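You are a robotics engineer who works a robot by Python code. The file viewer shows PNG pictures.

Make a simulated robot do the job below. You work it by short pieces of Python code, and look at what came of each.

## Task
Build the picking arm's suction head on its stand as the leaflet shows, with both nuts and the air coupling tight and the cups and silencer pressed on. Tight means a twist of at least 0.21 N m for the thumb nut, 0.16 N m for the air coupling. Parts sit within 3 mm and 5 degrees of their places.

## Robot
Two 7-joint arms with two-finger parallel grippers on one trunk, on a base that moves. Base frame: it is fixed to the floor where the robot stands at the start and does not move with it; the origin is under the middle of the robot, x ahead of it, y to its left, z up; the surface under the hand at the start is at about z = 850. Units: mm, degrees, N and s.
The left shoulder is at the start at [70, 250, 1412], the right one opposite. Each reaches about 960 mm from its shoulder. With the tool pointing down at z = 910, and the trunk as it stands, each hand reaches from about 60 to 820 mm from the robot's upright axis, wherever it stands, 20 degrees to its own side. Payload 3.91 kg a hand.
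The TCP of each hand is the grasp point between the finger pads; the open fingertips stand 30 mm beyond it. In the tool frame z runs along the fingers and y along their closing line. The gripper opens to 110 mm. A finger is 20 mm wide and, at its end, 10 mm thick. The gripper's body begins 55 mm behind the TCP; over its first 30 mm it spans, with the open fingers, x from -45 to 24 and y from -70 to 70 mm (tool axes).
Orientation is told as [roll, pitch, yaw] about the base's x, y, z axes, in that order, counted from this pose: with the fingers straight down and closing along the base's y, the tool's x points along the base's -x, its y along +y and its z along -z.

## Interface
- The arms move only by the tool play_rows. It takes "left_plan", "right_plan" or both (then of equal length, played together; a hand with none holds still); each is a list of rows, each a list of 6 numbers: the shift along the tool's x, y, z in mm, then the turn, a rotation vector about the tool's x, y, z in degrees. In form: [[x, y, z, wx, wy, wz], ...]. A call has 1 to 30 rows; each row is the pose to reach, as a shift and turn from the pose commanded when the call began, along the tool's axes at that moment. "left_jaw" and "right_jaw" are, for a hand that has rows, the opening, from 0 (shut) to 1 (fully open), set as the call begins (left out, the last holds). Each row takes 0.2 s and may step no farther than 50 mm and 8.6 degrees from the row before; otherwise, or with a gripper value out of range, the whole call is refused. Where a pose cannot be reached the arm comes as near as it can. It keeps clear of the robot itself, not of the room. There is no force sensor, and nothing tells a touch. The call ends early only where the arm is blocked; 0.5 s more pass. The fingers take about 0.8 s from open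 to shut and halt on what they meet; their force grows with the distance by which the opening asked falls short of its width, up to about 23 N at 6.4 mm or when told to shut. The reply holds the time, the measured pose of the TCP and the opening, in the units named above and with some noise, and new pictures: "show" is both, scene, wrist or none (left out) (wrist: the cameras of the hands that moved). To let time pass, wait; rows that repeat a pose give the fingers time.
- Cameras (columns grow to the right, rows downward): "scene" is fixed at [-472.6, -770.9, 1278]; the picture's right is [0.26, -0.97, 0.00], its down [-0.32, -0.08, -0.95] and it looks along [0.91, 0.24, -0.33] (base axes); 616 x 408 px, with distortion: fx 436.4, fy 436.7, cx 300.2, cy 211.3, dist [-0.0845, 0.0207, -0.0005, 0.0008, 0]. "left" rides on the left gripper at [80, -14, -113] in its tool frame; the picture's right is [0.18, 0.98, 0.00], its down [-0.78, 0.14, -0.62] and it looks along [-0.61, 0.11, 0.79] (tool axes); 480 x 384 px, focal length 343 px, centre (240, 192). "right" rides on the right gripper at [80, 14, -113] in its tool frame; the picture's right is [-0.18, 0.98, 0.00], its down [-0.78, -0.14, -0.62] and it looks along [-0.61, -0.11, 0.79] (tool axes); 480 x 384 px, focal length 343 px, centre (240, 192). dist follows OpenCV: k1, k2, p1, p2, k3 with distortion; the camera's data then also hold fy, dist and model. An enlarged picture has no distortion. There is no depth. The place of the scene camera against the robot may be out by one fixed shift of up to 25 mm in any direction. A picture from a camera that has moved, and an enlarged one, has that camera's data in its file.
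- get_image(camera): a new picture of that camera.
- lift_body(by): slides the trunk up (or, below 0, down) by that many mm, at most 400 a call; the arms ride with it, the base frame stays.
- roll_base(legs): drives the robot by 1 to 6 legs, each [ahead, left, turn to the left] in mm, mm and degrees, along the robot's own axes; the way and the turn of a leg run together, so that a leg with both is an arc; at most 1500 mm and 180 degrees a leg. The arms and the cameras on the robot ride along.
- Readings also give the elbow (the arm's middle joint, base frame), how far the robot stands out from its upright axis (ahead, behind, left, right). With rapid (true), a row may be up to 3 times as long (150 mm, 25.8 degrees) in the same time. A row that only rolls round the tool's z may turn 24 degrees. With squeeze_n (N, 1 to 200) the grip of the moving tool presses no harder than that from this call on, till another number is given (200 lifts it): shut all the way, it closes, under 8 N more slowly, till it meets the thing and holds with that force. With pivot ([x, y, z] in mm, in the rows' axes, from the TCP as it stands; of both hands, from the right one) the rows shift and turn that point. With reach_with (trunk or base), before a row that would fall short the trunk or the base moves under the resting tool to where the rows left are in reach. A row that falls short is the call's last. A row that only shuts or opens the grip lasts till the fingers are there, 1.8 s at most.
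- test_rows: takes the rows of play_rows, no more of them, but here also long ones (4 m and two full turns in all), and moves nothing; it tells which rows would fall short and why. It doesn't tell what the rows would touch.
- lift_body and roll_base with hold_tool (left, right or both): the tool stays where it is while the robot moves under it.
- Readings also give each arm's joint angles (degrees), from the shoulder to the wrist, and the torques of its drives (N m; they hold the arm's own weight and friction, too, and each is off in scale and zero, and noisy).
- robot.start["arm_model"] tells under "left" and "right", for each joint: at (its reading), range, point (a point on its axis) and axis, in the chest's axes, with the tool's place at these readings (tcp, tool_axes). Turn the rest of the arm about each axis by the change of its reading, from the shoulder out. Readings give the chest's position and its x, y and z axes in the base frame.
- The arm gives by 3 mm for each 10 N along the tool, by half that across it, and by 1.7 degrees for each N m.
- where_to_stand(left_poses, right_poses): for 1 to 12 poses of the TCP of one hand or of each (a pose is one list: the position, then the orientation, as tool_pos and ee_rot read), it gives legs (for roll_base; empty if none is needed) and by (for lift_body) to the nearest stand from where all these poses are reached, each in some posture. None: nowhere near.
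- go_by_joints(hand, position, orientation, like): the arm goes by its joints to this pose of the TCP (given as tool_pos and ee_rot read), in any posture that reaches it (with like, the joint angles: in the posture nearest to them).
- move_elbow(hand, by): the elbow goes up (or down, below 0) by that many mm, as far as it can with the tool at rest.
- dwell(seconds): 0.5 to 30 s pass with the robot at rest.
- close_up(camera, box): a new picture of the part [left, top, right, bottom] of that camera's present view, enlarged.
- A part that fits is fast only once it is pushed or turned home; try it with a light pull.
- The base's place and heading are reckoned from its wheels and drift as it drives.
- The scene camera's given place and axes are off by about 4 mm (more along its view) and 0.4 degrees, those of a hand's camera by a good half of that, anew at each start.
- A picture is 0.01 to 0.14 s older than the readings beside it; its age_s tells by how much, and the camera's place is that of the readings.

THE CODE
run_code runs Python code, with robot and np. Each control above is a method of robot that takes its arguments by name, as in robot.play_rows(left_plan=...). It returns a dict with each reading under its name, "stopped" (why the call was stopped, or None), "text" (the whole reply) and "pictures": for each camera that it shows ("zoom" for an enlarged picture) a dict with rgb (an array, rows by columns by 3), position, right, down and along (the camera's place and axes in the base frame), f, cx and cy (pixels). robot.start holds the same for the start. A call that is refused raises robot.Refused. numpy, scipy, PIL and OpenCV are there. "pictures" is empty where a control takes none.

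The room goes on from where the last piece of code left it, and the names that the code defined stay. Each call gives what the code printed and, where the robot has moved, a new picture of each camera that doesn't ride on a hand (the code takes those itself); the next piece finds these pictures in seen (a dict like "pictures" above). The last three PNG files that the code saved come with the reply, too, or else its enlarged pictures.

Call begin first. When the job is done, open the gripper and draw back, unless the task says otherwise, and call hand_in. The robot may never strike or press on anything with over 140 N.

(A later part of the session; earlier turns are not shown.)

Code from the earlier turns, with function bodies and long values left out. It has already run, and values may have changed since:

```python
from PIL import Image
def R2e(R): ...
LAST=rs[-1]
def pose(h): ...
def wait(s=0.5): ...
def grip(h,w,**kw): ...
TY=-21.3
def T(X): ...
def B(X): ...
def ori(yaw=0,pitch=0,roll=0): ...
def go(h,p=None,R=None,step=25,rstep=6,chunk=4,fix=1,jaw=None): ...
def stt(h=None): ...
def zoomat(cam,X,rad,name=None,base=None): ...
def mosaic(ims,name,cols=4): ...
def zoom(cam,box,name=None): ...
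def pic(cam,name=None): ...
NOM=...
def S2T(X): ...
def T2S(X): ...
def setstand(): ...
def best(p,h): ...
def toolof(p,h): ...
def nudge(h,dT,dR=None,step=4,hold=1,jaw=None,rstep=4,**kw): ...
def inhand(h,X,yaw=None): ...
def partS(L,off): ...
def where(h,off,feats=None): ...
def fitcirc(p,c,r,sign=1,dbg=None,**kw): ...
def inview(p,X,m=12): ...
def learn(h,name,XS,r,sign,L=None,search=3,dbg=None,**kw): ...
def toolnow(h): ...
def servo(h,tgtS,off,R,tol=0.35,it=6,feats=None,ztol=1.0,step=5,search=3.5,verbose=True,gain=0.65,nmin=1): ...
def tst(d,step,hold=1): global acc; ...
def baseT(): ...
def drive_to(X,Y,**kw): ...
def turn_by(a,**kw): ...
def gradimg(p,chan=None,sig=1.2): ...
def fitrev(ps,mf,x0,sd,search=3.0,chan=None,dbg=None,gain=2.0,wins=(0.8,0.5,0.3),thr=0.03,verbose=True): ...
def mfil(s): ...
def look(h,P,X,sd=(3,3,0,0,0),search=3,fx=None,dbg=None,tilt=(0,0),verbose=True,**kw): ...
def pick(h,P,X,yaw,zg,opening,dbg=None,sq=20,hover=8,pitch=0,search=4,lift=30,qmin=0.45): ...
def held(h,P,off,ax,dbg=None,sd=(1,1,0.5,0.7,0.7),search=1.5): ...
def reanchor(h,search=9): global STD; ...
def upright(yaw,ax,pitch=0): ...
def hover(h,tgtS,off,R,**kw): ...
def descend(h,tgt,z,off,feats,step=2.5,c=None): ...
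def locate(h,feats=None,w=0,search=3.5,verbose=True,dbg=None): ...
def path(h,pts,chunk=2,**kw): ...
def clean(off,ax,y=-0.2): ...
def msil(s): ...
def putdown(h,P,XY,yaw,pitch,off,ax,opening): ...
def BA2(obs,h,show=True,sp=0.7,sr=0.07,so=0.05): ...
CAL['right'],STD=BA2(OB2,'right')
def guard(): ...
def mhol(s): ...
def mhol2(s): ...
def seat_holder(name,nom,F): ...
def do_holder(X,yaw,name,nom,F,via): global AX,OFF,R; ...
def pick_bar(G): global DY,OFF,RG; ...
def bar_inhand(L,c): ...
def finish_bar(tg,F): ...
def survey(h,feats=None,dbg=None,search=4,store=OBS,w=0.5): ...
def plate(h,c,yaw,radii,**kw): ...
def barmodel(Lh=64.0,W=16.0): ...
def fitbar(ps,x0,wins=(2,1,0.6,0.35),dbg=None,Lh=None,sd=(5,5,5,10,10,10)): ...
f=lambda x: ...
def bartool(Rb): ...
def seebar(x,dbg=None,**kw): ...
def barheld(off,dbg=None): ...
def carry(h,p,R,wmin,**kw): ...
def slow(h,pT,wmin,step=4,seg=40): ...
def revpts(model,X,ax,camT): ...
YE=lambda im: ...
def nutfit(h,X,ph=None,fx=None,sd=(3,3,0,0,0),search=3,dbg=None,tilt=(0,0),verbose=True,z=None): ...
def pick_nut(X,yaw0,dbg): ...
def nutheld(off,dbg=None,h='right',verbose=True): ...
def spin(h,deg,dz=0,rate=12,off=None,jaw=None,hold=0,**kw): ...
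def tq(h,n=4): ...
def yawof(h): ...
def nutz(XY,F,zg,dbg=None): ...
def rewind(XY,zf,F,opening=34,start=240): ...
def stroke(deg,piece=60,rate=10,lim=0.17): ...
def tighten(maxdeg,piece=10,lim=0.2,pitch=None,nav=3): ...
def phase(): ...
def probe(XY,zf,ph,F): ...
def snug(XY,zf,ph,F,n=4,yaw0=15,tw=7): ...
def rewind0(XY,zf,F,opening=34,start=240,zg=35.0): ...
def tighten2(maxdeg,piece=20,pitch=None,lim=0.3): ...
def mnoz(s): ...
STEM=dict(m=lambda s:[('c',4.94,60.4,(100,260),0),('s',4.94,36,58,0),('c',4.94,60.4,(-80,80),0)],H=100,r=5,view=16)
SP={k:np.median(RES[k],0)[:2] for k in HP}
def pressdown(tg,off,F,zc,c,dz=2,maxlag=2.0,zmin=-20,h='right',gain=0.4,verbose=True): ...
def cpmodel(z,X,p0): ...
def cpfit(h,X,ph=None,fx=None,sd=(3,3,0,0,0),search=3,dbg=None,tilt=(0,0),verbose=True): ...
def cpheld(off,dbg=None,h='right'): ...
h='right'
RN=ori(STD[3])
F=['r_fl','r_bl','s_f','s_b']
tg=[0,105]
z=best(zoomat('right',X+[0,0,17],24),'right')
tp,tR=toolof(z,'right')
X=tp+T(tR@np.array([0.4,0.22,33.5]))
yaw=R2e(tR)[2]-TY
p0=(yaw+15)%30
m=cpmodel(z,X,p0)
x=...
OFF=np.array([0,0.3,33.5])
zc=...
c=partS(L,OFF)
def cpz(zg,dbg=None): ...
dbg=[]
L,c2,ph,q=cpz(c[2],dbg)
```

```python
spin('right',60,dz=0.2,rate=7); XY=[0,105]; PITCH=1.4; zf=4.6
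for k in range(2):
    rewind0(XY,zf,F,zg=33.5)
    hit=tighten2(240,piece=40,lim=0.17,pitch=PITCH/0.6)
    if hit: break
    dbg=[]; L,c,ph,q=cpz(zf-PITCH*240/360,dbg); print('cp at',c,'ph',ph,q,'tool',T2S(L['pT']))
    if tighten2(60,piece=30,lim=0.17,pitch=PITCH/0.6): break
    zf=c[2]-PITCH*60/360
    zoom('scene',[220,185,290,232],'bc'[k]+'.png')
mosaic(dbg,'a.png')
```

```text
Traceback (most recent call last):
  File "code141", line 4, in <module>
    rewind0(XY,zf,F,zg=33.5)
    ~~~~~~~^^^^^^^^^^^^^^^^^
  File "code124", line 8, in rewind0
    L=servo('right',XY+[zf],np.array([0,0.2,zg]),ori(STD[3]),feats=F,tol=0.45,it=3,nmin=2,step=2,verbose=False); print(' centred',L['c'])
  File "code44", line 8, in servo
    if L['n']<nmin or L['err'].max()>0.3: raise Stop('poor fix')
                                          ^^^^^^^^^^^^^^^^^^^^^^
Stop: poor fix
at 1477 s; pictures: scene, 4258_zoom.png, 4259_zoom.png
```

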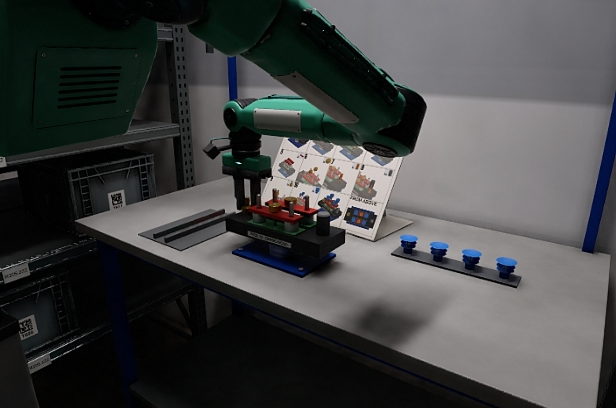

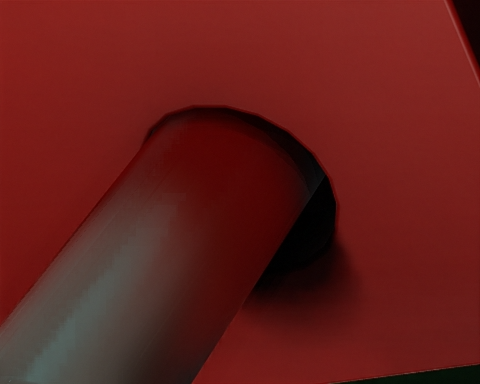

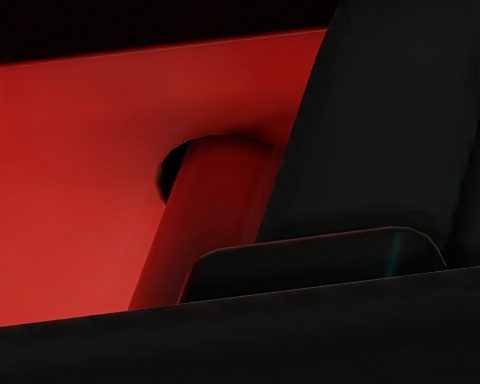

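```python
def rewind1(XY,zf,F,ym=25,opening=34,start=240,zg=33.5):
    if LAST['right_width']<30: grip('right',opening)
    y=yawof('right'); y=y if y>-100 else y+360
    spin('right',y-ym,rate=12)
    L=servo('right',XY+[zf],np.array([0,0.2,zg]),ori(ym+STD[3]),feats=F,tol=0.45,it=3,nmin=1,step=2,verbose=False); print(' centred',L['c'],L['keys'])
    dbg=[]; L,c,ph,q=cpz(zf,dbg); print(' cp at',c,'ph',ph,q); mosaic(dbg,'a.png')
    spin('right',-(start-ym),rate=16)
    grip('right',0,squeeze_n=200); wait(0.5); print(' width',LAST['right_width'],'yaw',round(yawof('right'),1),'q7',LAST['right_joint angles'][6])
    return c[2]
for k in range(2):
    zf=rewind1(XY,zf,F)
    hit=tighten2(300,piece=30,lim=0.17,pitch=PITCH/0.6)
    zoom('scene',[220,185,290,232],'bc'[k]+'.png')
    if hit: break
    zf-=PITCH*300/360
```

```text
centred [  0.35 105.2    4.09] ['r_fl', 'r_bl']
 cp at [ -0.31 105.14   4.1 ] ph 0.13170596253017616 [0.76 0.67 0.9  0.68]
 width 27.4 yaw -119.8 q7 -148.1
 tighten [(-150, -0.05, 27.4), (180, -0.04, 27.3), (150, 0.07, 27.3), (120, 0.0, 26.3), (90, 0.03, 26.3), (60, 0.02, 26.3), (30, -0.05, 26.3), (0, 0.03, 26.3), (-30, 0.07, 26.3), (-60, 0.03, 26.3)]
 centred [ -0.35 105.12   2.39] ['r_fl', 'r_bl']
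 cp at [ -0.21 105.15   2.82] ph 10.045166242297581 [0.55 0.67 0.88 0.6 ]
 width 27.1 yaw -120.1 q7 -147.8
 tighten [(-150, 0.03, 27.1), (180, 0.03, 27.1), (150, 0.01, 27.1), (120, 0.01, 27.1), (90, 0.06, 27.1), (60, 0.0, 27.1), (30, 0.03, 27.1), (0, 0.01, 27.1), (-30, -0.03, 27.1), (-60, -0.01, 26.7)]
at 1517 s; pictures: scene, b.png, a.png, c.png
```

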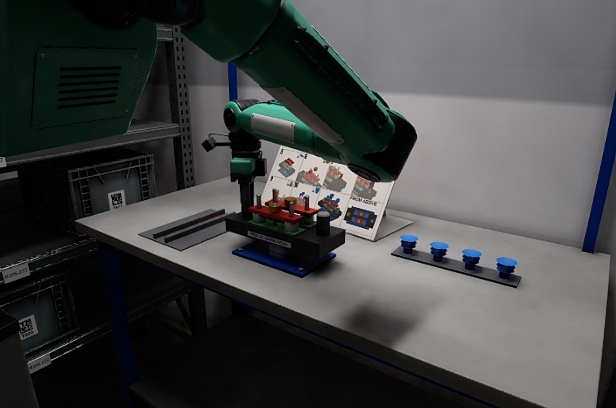

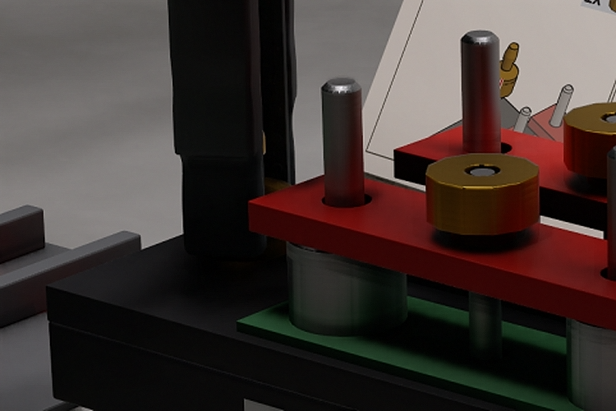

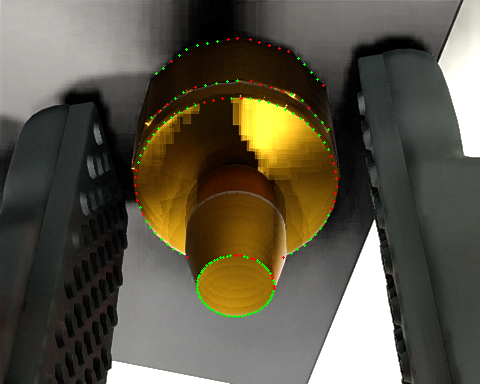

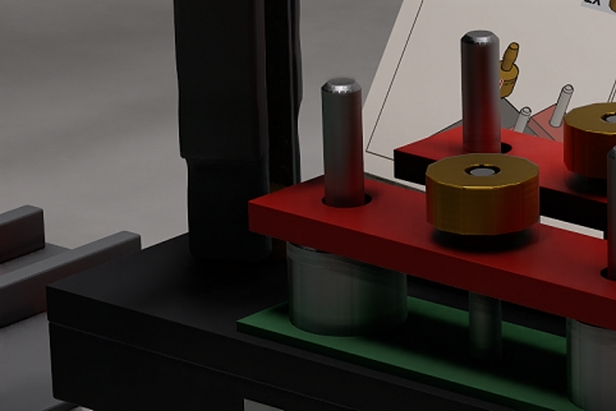

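```python
PITCH=1.5
for k in range(3):
    zf=rewind1(XY,max(zf,0.3),F,zg=33.8)
    hit=tighten2(300,piece=20,lim=0.24,pitch=PITCH)
    if hit: break
    zf-=PITCH*300/360
    if zf<-0.8: break
print(hit); zoom('scene',[220,185,290,232],'c.png');
```

```text
centred [  0.01 104.66   1.45] ['r_fl', 'r_bl']
 cp at [ -0.28 105.15   1.69] ph 14.092489627319562 [0.95 0.67 0.83 0.7 ]
 width 27.5 yaw -120.2 q7 -147.5
 tighten [(-140, 0.08, 27.5), (200, 0.02, 27.5), (180, 0.01, 27.5), (160, -0.03, 27.5), (140, -0.07, 27.5), (120, 0.0, 27.5), (100, -0.03, 27.5), (80, 0.01, 27.5), (60, 0.04, 27.5), (40, 0.18, 27.4), (20, 0.19, 26.2), (0, 0.29, 26.9), (-20, 0.03, 26.8), (-40, 0.27, 27.1)]
True
at 1539 s; pictures: scene, a.png, c.png
```

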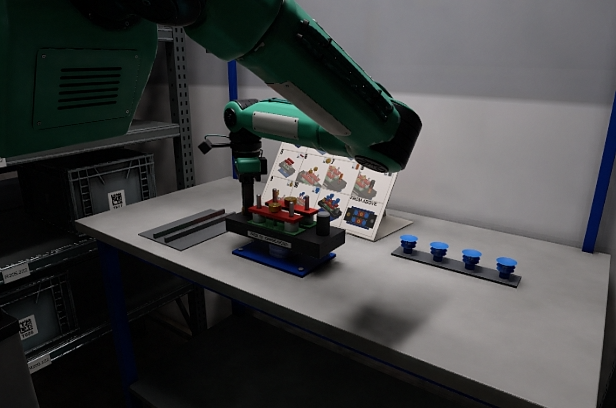

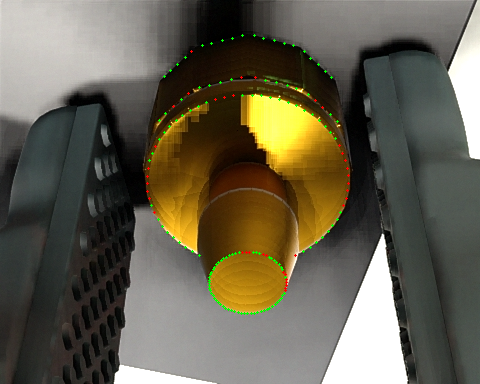

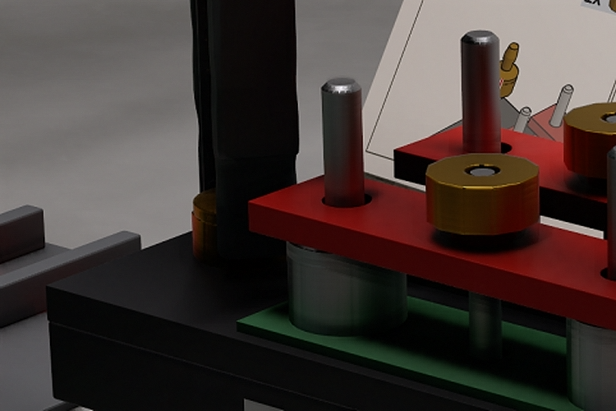

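```python
import inspect
print(stt())
pic('right','a.png'); zoom('scene',[390,225,525,290],'b.png')
```

```text
left T [ 709.2   -21.34 1322.5 ] [ 0.1 -0.3  0. ] w 110.1 q [97.3, 23.5, -80.0, 73.3, -87.6, 103.9, -139.3] elbT [ 420.  195. 1421.]
right T [ 561.81 -221.98  963.2 ] [  0.2   0.3 -40.1] w 27.1 q [54.0, 23.7, -77.7, 99.7, 57.2, -91.6, 121.7] elbT [ 485. -587. 1155.]
None
at 1539 s; pictures: a.png, b.png
```

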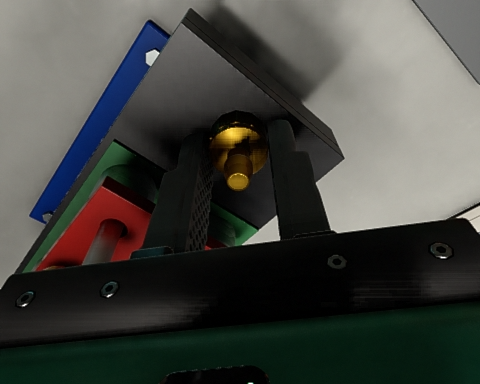

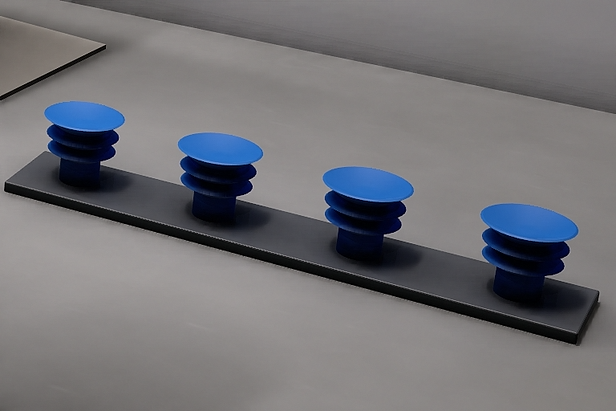

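```python
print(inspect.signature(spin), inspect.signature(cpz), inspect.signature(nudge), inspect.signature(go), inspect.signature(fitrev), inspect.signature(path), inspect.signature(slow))
grip('right',36)
print(tq('right',3))
spin('right',-70,rate=12)
grip('right',0,squeeze_n=200); wait(0.5); print(LAST['right_width'], yawof('right'))
tighten2(70,piece=10,lim=0.4)
pic('right','a.png')
```

```text
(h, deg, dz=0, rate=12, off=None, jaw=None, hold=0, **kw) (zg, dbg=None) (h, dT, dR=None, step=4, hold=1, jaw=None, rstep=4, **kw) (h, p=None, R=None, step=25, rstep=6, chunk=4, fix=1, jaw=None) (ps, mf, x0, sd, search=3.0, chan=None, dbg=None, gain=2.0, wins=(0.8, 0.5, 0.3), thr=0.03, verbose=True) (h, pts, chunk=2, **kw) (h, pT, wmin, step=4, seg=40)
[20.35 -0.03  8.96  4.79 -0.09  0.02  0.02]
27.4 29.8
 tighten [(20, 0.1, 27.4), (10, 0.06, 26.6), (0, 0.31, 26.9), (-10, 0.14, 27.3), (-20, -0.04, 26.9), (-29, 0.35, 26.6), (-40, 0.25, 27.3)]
at 1549 s; pictures: scene, a.png
```

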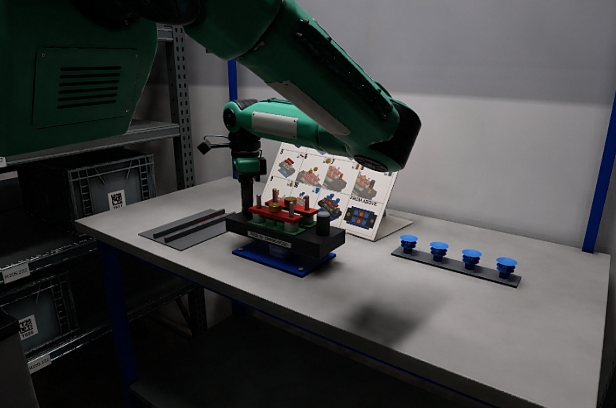

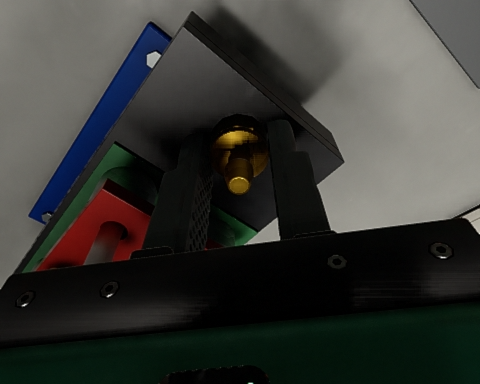

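```python
grip('right',40)
nudge('right',[0,0,50],step=8)
nudge('right',[0,0,50],step=15)
stt()
zoom('scene',[338,195,378,235],'a.png'); zoom('scene',[295,185,345,232],'b.png'); zoom('scene',[220,175,350,280],'c.png')
```

```text
left T [ 709.01  -21.41 1322.5 ] [ 0.1 -0.3  0. ] w 110.1 q [97.2, 23.4, -80.0, 73.3, -87.6, 103.9, -139.3] elbT [ 419.  196. 1424.]
right T [ 560.6  -219.99 1063.8 ] [ -0.1   0.2 -40.3] w 40.0 q [60.4, 23.7, -72.5, 106.2, 65.0, -101.2, 125.7] elbT [ 511. -582. 1193.]
at 1553 s; pictures: scene, a.png, b.png, c.png
```

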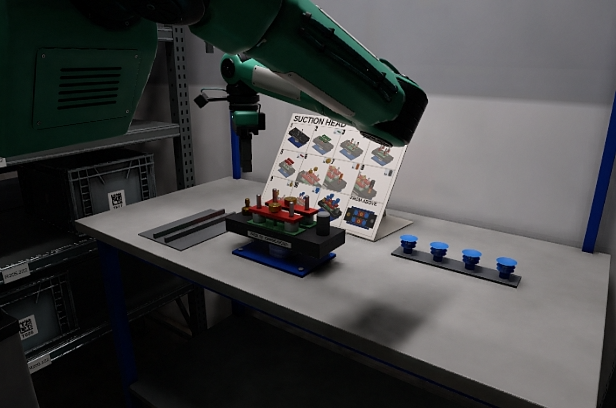

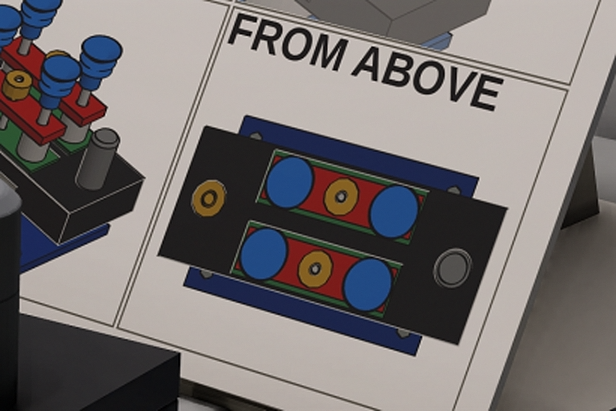

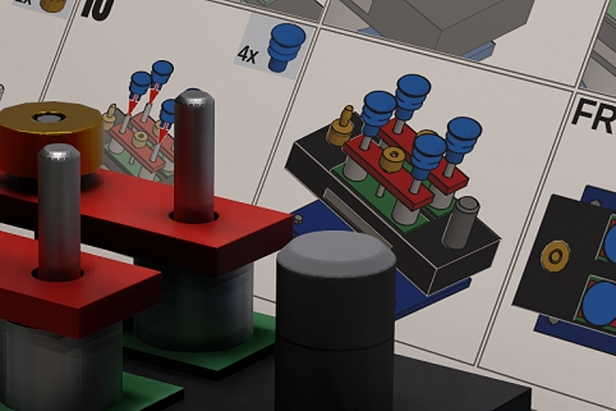

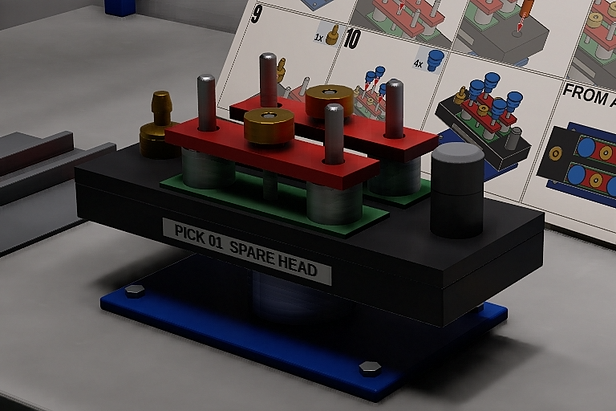

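```python
path('right',[(540,-330,1075,0)],jaw=0.6)
dbg=[]
F=['r_fl','r_fr','r_bl','r_br','s_f','s_b']
L=locate('right',F,w=0.5,dbg=dbg)
pic('right','a.png'); mosaic(dbg,'b.png')
for k in SP if isinstance(SP,dict) else []:
    print(k,SP[k])
```

```text
(540, -330, 1075, 0) elb [ 479. -696. 1229.] q [62.0, 41.0, -74.0, 120.0, 70.0, -97.0, 84.0]
loc right ['r_fl', 'r_fr', 'r_br', 's_f', 's_b'] maxerr 0.04 toolS [-21.9   -6.15 146.97] rot [-0.04 -0.02  0.08] true-read [-0.5  -0.63  1.25]
bl [27.52 45.25]
br [ 26.37 -45.6 ]
fl [-26.64  45.22]
fr [-27.67 -45.02]
at 1556 s; pictures: scene, a.png, b.png
```

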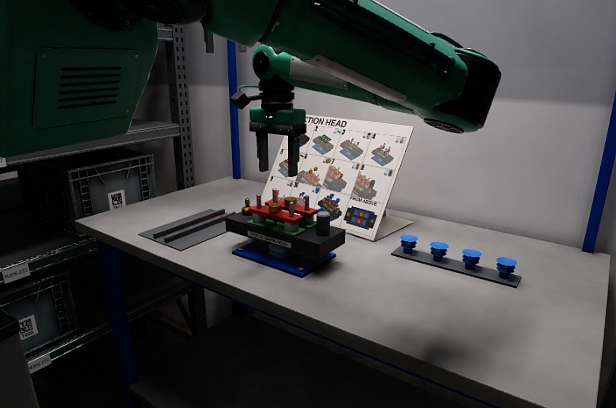

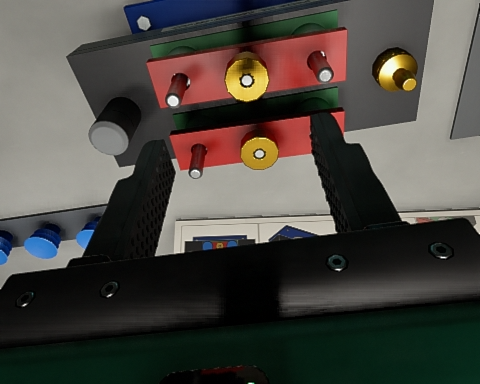

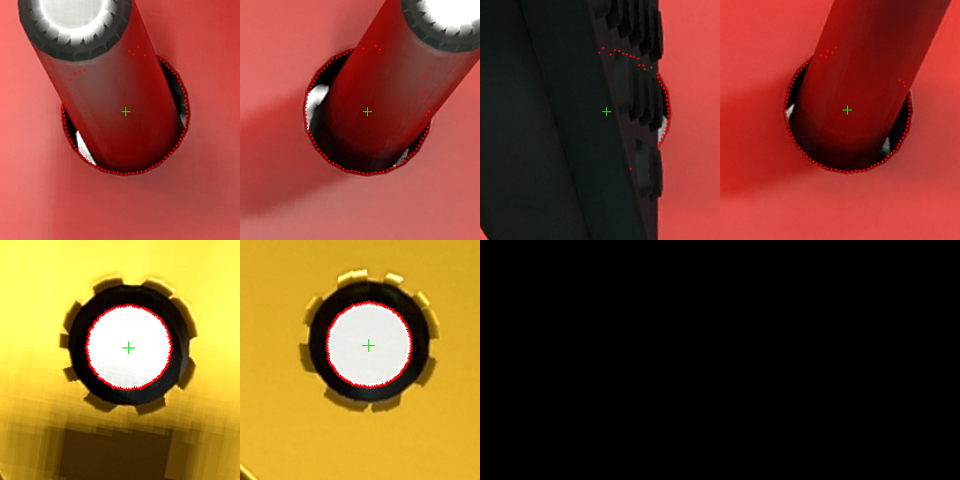

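```python
grip('right',110)
def stemsnow(L,dbg=None):
    out={}
    for k in SP:
        try:
            x,q,tp,tR=look('right',dict(STEM),S2T([*SP[k],3]),fx=L['fix'],search=2,verbose=False,dbg=dbg)
            out[k]=(T2S(x[:3]),q); print(k,T2S(x[:3]),q)
        except Exception as e: print(k,e)
    return out
VZ={'sil':[],'cpt':[]}
for P in [(540,-330,1075,0),(520,-300,1060,0),(560,-350,1060,0)]:
    path('right',[P]); L=locate('right',F,w=0.5); dbg=[]
    stemsnow(L,dbg)
    for nm,XS,r in (('sil',[-0.1,-105,45.7],10.9),('cpt',[0,105,37.5],3.6)):
        try:
            z=L['fix'](zoomat('right',S2T(XS),r+6)); o=fitcirc(z,S2T(XS),r,0,search=3,dbg=dbg); print(nm,T2S(o['c']),o['r'],o['q']); VZ[nm].append((T(z['position']),o['c']))
        except Exception as e: print(nm,e)
mosaic(dbg,'b.png')
```

```text
(540, -330, 1075, 0) elb [ 478. -695. 1228.] q [62.0, 41.0, -74.0, 120.0, 70.0, -97.0, 84.0]
loc right ['r_fl', 'r_fr', 'r_bl', 'r_br', 's_f', 's_b'] maxerr 0.09 toolS [-21.2   -4.7  147.15] rot [-0.07  0.02  0.07] true-read [0.33 0.76 0.23]
bl [27.48 45.29  3.  ] [0.97 1.   0.66]
br [ 26.38 -45.59   3.  ] [1.   0.95 0.59]
fl [-26.66  45.18   3.  ] [0.84 1.   0.91]
fr [-27.68 -44.98   3.  ] [0.97 0.95 0.75]
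sil [  -1.91 -104.96   45.7 ] 12.091197352092122 0.3125
cpt [ -0.21 104.63  37.5 ] 3.93919921877684 0.9895833333333334
(520, -300, 1060, 0) elb [ 489. -668. 1217.] q [61.0, 36.0, -77.0, 120.0, 67.0, -97.0, 89.0]
loc right ['r_fl', 'r_fr', 'r_bl', 'r_br', 's_f', 's_b'] maxerr 0.08 toolS [-39.94  27.16 131.83] rot [-0.13 -0.51  0.07] true-read [-1.48  0.28  0.91]
bl [27.44 45.28  3.  ] [1.   0.95 0.81]
br [ 26.41 -45.59   3.  ] [1.   0.95 0.59]
fl [-26.62  45.16   3.  ] [1.   0.95 0.91]
fr [-27.61 -45.01   3.  ] [0.72 0.95 0.91]
sil [  -0.37 -104.77   45.7 ] 10.770852379135151 0.6875
cpt [  1.74 104.92  37.5 ] 3.2582506339410418 0.4375
(560, -350, 1060, 0) elb [ 472. -711. 1233.] q [61.0, 43.0, -75.0, 117.0, 70.0, -94.0, 80.0]
loc right ['r_fl', 'r_fr', 'r_bl', 'r_br', 's_f', 's_b'] maxerr 0.11 toolS [ -2.01 -24.03 132.66] rot [0.   0.31 0.5 ] true-read [-1.11 -0.58 -0.26]
bl [27.55 45.27  3.  ] [0.38 0.8  0.44]
br [ 26.37 -45.62   3.  ] [1.   0.95 0.66]
fl [-26.64  45.18   3.  ] [1.   0.95 0.75]
fr [-27.68 -44.98   3.  ] [1.   0.85 0.75]
sil [  -1.61 -104.93   45.7 ] 12.257434610059919 0.3958333333333333
cpt [ -0.13 104.64  37.5 ] 3.9551658282898963 0.9895833333333334
at 1561 s; pictures: scene, b.png
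```

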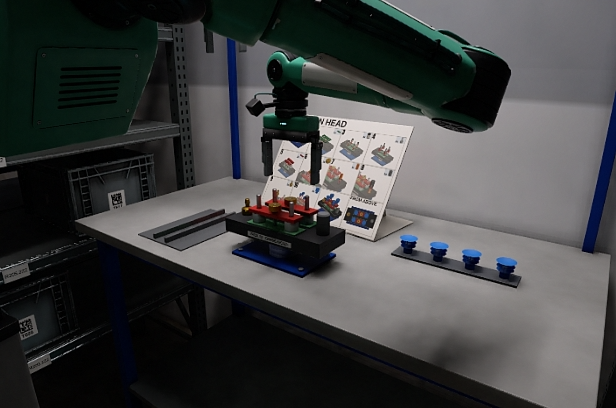

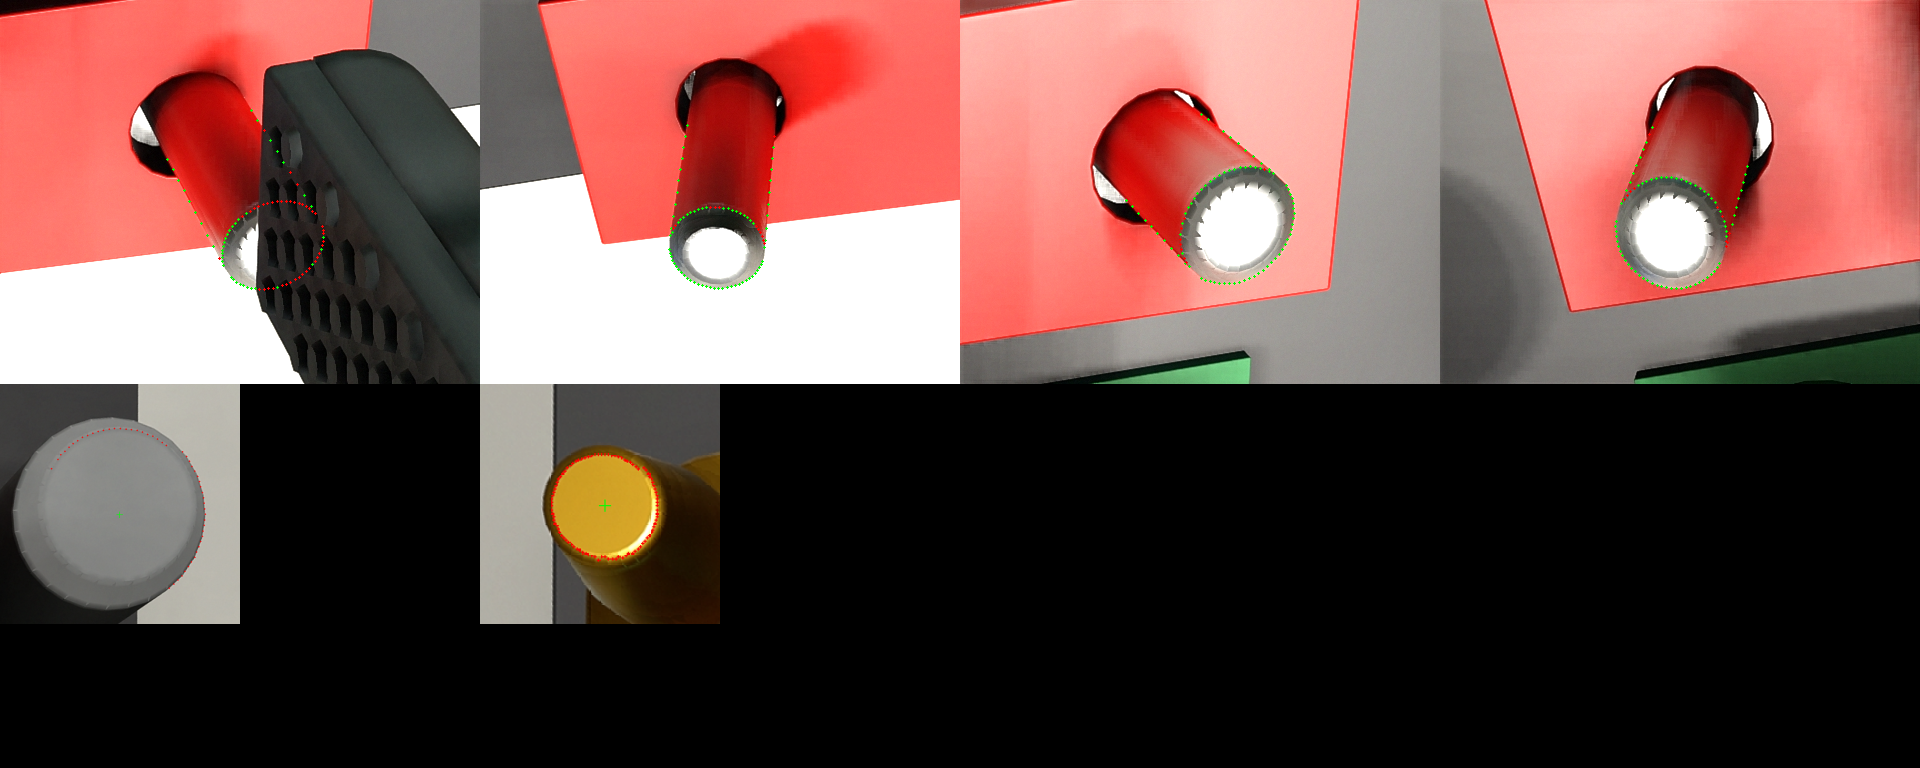

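```python
NOM['k_t']=[-0.17,104.63,37.5,3.95,-1]; setstand()
path('right',[(640,-500,1060,0),(700,-555,960,0)],jaw=0.7)
wait(0.5)
pic('right','a.png'); z1=zoomat('right',[735,-551,875],35,'b.png'); zs=zoom('scene',[394,228,424,258],'c.png')
```

```text
(640, -500, 1060, 0) elb [ 408. -794. 1270.] q [61.0, 59.0, -71.0, 108.0, 74.0, -88.0, 56.0]
(700, -555, 960, 0) elb [ 416. -780. 1243.] q [56.0, 56.0, -74.0, 89.0, 72.0, -77.0, 42.0]
at 1568 s; pictures: scene, a.png, b.png, c.png
```

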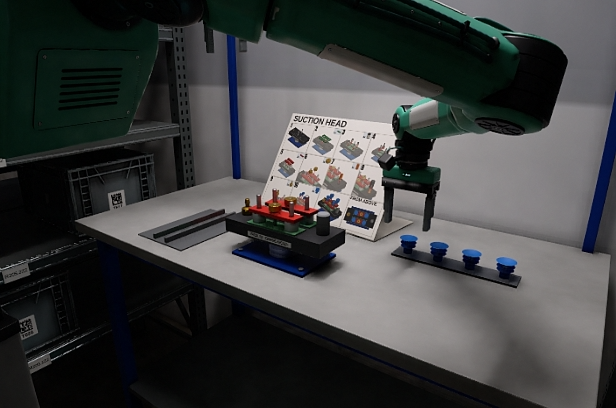

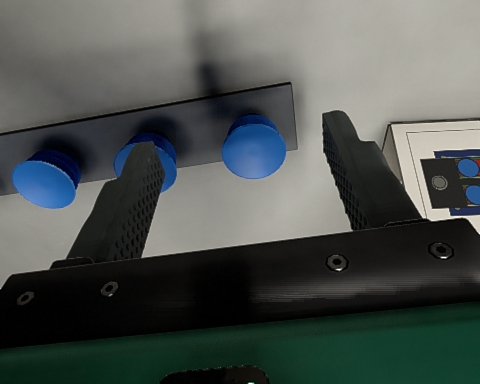

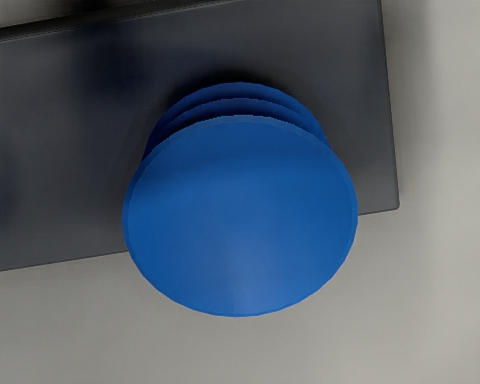

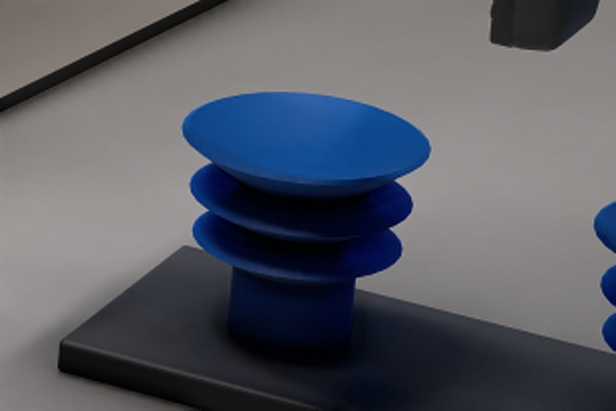

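```python
V=[best(z1,'right')]
for P in [(650,-551,935,0),(600,-551,925,0),(735,-551,950,0)]:
    if P[0]==735: path('right',[(650,-551,960,0)])
    path('right',[P]); wait(0.5); V.append(best(zoomat('right',[735,-551,875],33),'right'))
mosaic([np.clip(np.asarray(v['rgb'])*1.8,0,255).astype(np.uint8) for v in V],'b.png',2)
```

```text
(650, -551, 935, 0) elb [ 392. -796. 1238.] q [52.0, 59.0, -75.0, 96.0, 69.0, -73.0, 47.0]
(600, -551, 925, 0) elb [ 370. -815. 1242.] q [49.0, 63.0, -77.0, 104.0, 65.0, -71.0, 53.0]
(650, -551, 960, 0) elb [ 392. -802. 1246.] q [53.0, 60.0, -75.0, 99.0, 70.0, -76.0, 48.0]
(735, -551, 950, 0) elb [ 436. -760. 1236.] q [57.0, 52.0, -74.0, 80.0, 72.0, -76.0, 38.0]
at 1574 s; pictures: scene, b.png
```

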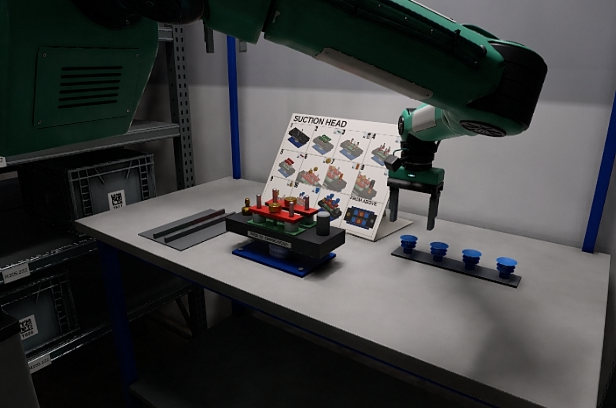

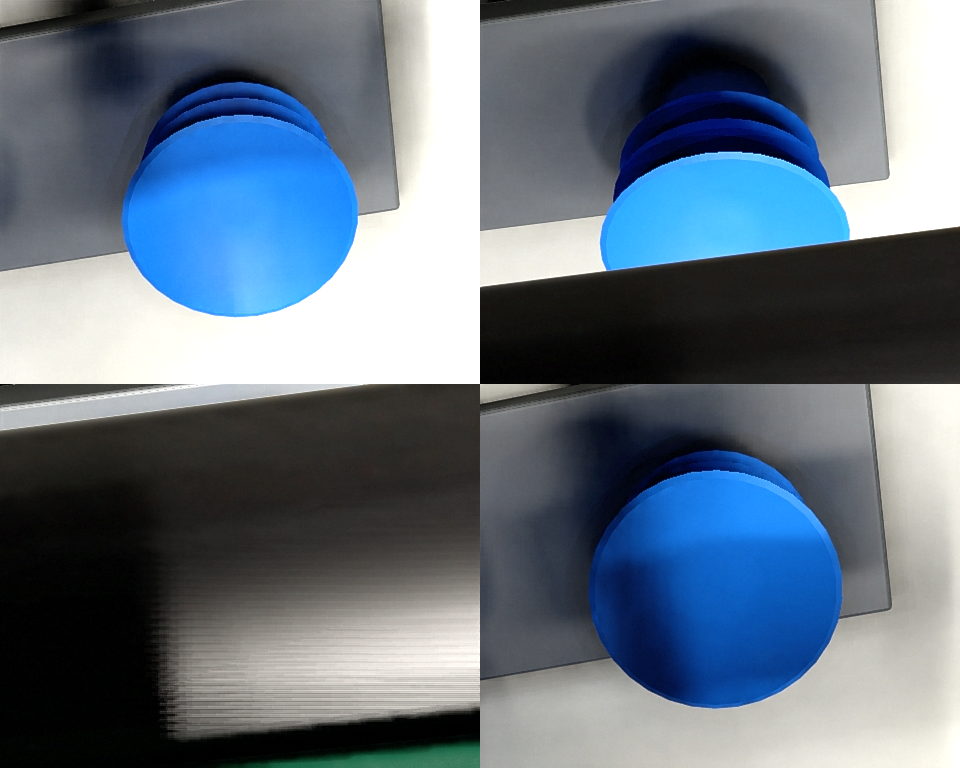

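```python
BL=lambda im: np.maximum(im[...,2]-im[...,0],0)*1.0+0.3*im[...,2]
dbg=[]
x,q=fitrev([V[0],V[3]],lambda s:[('c',s[0],0,(-180,175),0)],[735,-551,896,0,0,20],[3,3,3,0,0,1],search=5,chan=BL,dbg=dbg,wins=(2,1.2,0.8,0.5,0.3))
LIP=x.copy()
# scene profile
zs=zoom('scene',[394,228,424,258]); d2=[]
xs,q=fitrev(zs,lambda s:[('c',s[0],0,(-180,175),0)],list(x),[5,5,0,0,0,0.5],search=12,chan=BL,dbg=d2,wins=(2,1.2,0.8,0.5,0.3))
d2=[]
m=lambda s:[('c',x[5],0,(-180,175),0),('c',s[0],s[1],(-100,100),0),('c',s[2],s[3],(-100,100),0),('s',s[4],-40,-32,0),('c',s[4],s[5],(-70,70),0)]
xs2,q=fitrev(zs,m,list(xs[:5])+[18,-11,17,-18.5,10,-38],[5,5,0,0,0,1,3,1,3,1,3],search=0,chan=BL,dbg=d2,wins=(2,1.2,0.8,0.5,0.3))
Image.fromarray(d2[0]).save('c.png'); mosaic(dbg,'b.png',2)
```

```text
fit [ 730.29 -550.79  892.2     0.      0.     19.97] q [0.94]
fit [ 735.73 -543.38  892.2     0.      0.     20.46] q [0.85]
fit [ 736.24 -543.2   892.2     0.      0.     18.41  -10.58   17.42  -18.84
   10.23  -38.49] q [0.27 0.6  0.75 0.6  0.18]
at 1574 s; pictures: c.png, b.png
```

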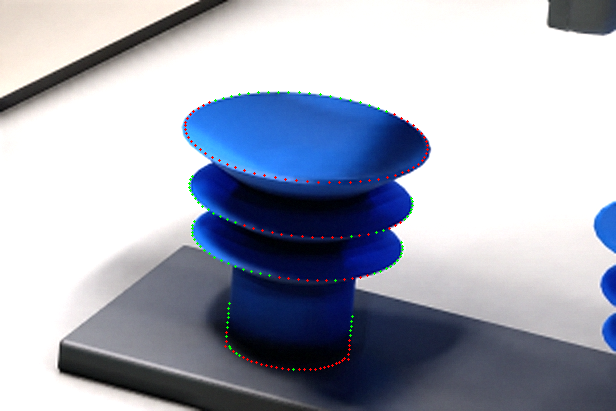

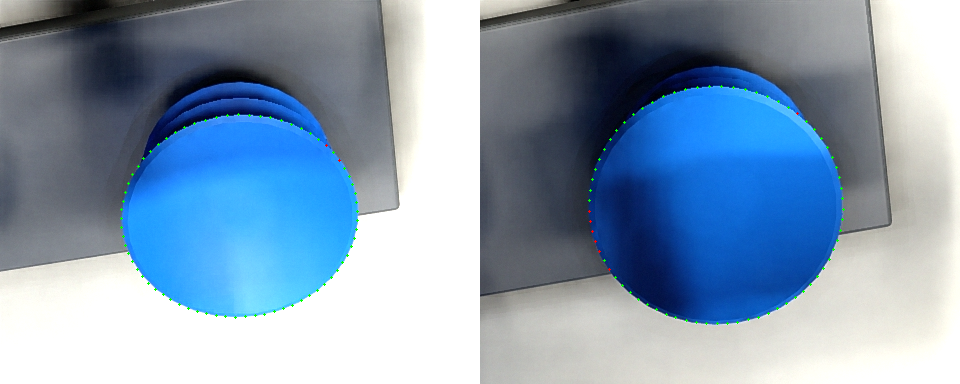

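```python
dbg=[]
m=lambda s:[('c',s[0],0,(-180,175),0),('c',s[1],s[2],(-50,50),0),('c',s[3],s[4],(-45,45),0)]
x,q=fitrev([V[0],V[3]],m,list(LIP[:5])+[20,18,-10.3,17,-18.4],[3,3,3,0,0,0.3,0.1,2,0.1,2],search=0,chan=BL,dbg=dbg,wins=(1.0,0.8,0.5,0.3))
m=lambda s:[('c',s[0],0,(-90,90),0),('c',s[1],s[2],(-70,70),0),('c',s[3],s[4],(-70,70),0),('c',s[5],s[6],(-60,60),0)]
x2,q=fitrev([V[1]],m,list(x)+[10,-38.5],[3,3,0,0,0,0.3,0.3,2,0.3,2,0.2,2],search=1.5,chan=BL,dbg=dbg,wins=(1.0,0.8,0.5,0.3),gain=4)
mosaic(dbg,'b.png',3)
```

```text
fit [ 730.41 -550.79  891.97    0.      0.     19.99   17.99   -9.93   16.98
  -18.13] q [0.92 0.6  1.  ]
fit [ 730.66 -550.99  891.97    0.      0.     19.92   17.95   -9.92   16.95
  -17.95    9.99  -38.83] q [1.   0.93 1.   0.42]
at 1574 s; pictures: b.png
```

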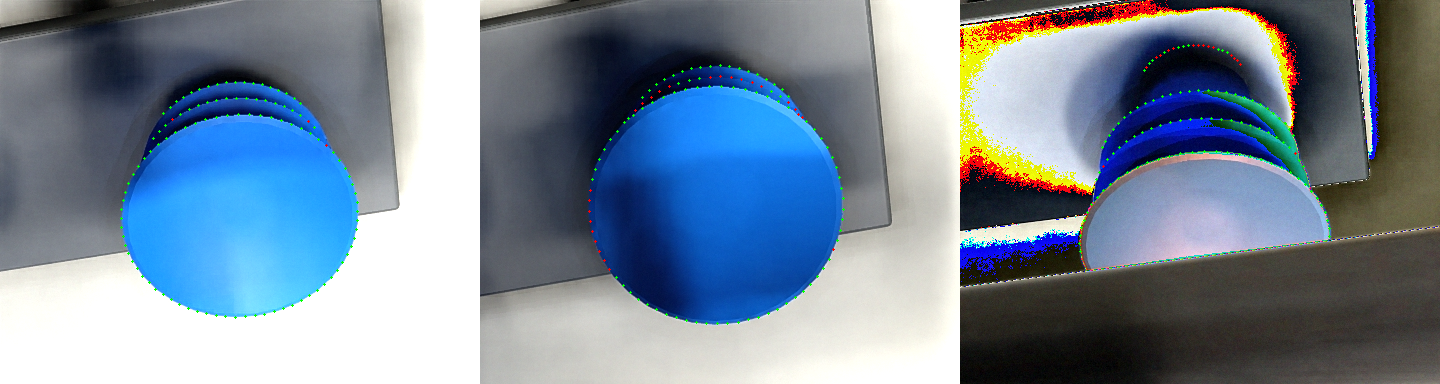

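```python
CUP=dict(m=lambda s:[('c',19.95,38,(-65,65),0),('c',19.95,38,(115,245),0),('c',17.95,28.07,(-45,45),0),('c',16.95,20,(-45,45),0)],H=38,r=20,view=30,chan=BL)
dbg=[]
off,ax,OFF,AX=pick('right',CUP,[730.5,-550.8,854],0,11,52,dbg=dbg,sq=20,hover=8,lift=25)
mosaic(dbg,'b.png',3); pic('right','a.png'); zoom('scene',[385,195,435,260],'c.png'); print(LAST['right_width'])
```

```text
look [ 729.03 -551.36  854.      0.      0.  ] q [0.88 0.73 0.61 1.  ] rel [ -0.83   0.94 -75.15]
look [ 730.22 -551.58  854.      0.      0.  ] q [0.92 0.31 0.83 1.  ] rel [  0.41   0.55 -40.43]
width 38.4
look [ 730.45 -551.66  853.64    0.      0.  ] q [0.85 0.69 0.89 1.  ] rel [  0.19   0.3  -41.57]
held off [-0.45  0.36 42.37] was [-0.15  0.37 41.57] tilt [-0.19 -0.19] q [0.81 0.31 0.89 0.89]
38.4
at 1580 s; pictures: scene, b.png, a.png, c.png
```

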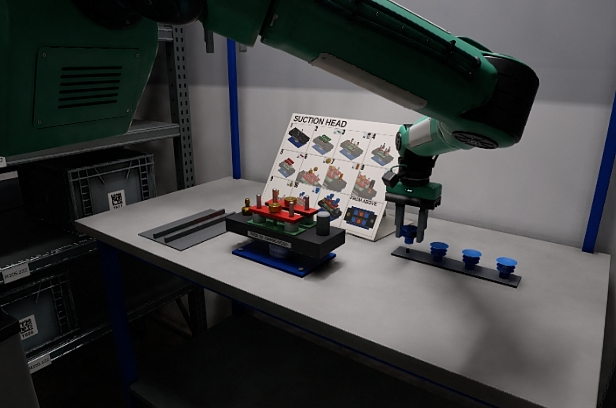

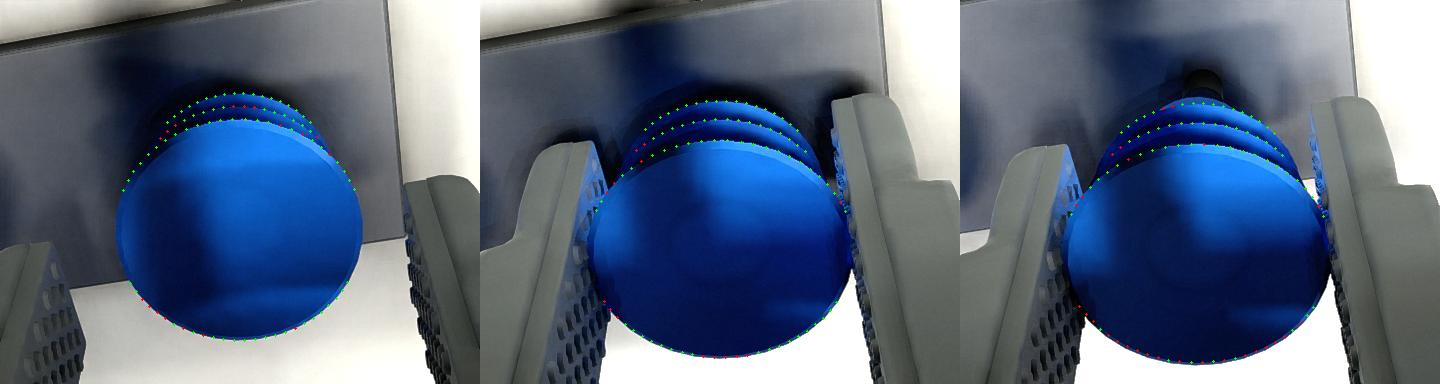

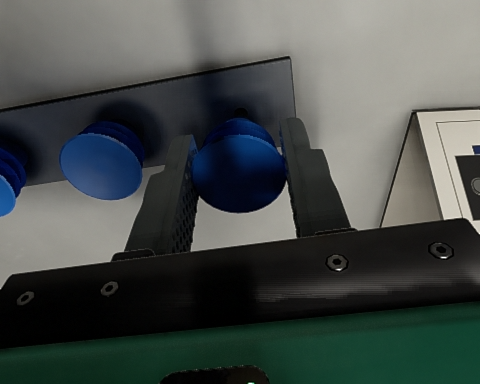

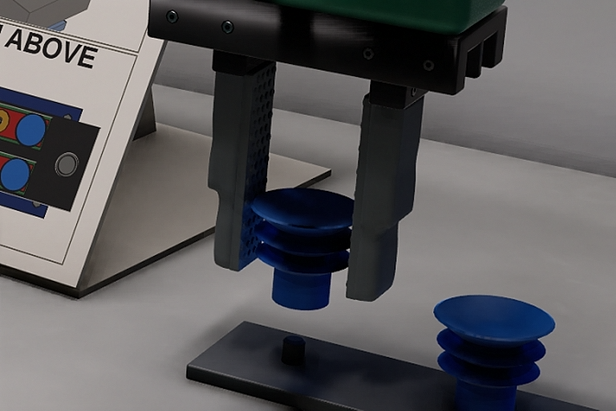

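```python
def carry(k,off):
    tp=T(pose('right')[0])
    slow('right',[tp[0]-20,tp[1],1080],36,step=9,seg=60)
    t=S2T([*SP[k],0]); slow('right',[t[0],t[1],1080],36,step=10,seg=70)
    stt()
carry('bl',OFF)
dbg=[]
OFF2,AX2=held('right',CUP,OFF,AX,dbg=dbg)
F=['r_fl','r_fr','r_br','s_f','s_b','k_t']
L=locate('right',F,dbg=dbg); print(partS(L,OFF2))
mosaic(dbg,'b.png',4); pic('right','a.png')
```

```text
left T [ 709.94  -21.59 1321.7 ] [ 0.  -0.2 -0.1] w 110.1 q [97.2, 23.5, -80.0, 73.3, -87.7, 103.8, -139.3] elbT [ 417.  196. 1423.]
right T [ 588.56 -281.22 1078.6 ] [-0.3 -0.1 -0.3] w 38.4 q [65.2, 32.9, -75.0, 108.4, 70.2, -97.2, 81.4] elbT [ 505. -644. 1234.]
held off [-0.65  0.38 41.54] was [-0.45  0.36 42.37] tilt [ 0.72 -0.22] q [0.96 0.81 0.89 0.61]
loc right ['r_fr', 'r_br', 's_b', 'k_t'] maxerr 0.12 toolS [ 26.88  44.3  150.75] rot [-0.35 -0.11  0.03] true-read [-0.63 -0.07  0.53]
[ 27.62  44.43 109.21]
at 1593 s; pictures: scene, b.png, a.png
```

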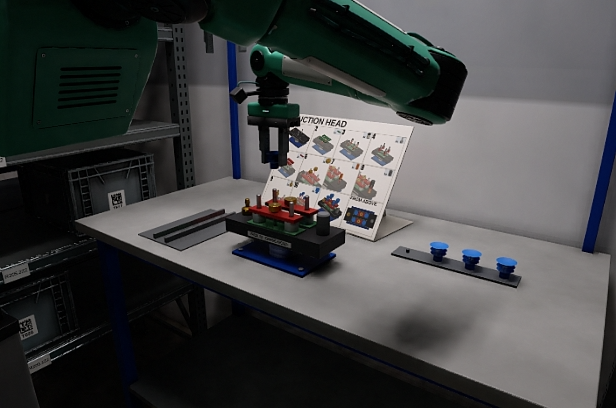

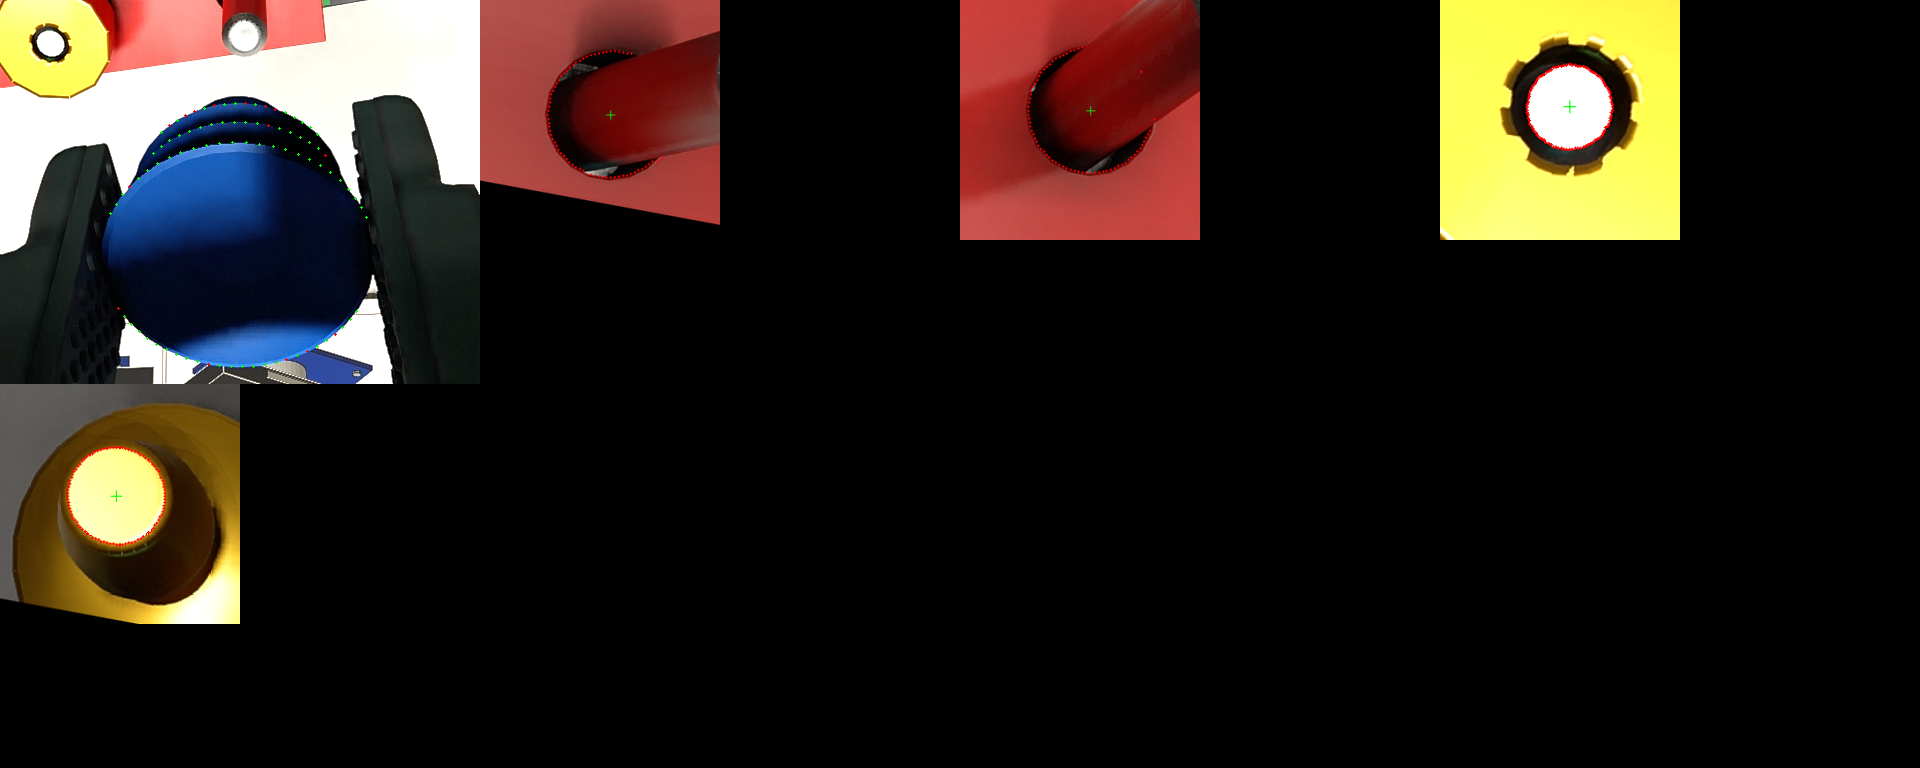

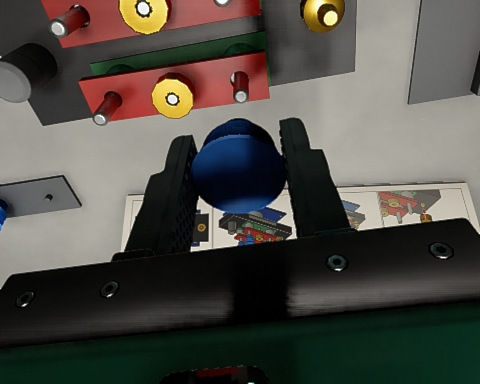

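```python
tp,tR=toolnow('right'); dbg=[]
z=best(zoomat('right',tp+T(tR@OFF2)+[0,0,19],28),'right')
m=lambda s:CUP['m'](s)+[('c',9.95,s[0],(-38,38),0)]
x,q=fitrev(z,m,list(tp+T(tR@OFF2))+[0.5,0,0],[1,1,1,1.5,1.5,2],search=1,chan=BL,dbg=dbg)
tp,tR=toolof(z,'right'); print(tR.T@B(x[:3]-tp))
zs=zoom('scene',[255,140,290,175],'c.png')
mosaic(dbg,'b.png',1)
```

```text
fit [ 588.86 -281.15 1038.62   -0.66    0.28    0.  ] q [0.96 0.77 0.83 0.78 0.  ]
[-0.39  0.34 41.28]
at 1593 s; pictures: c.png, b.png
```

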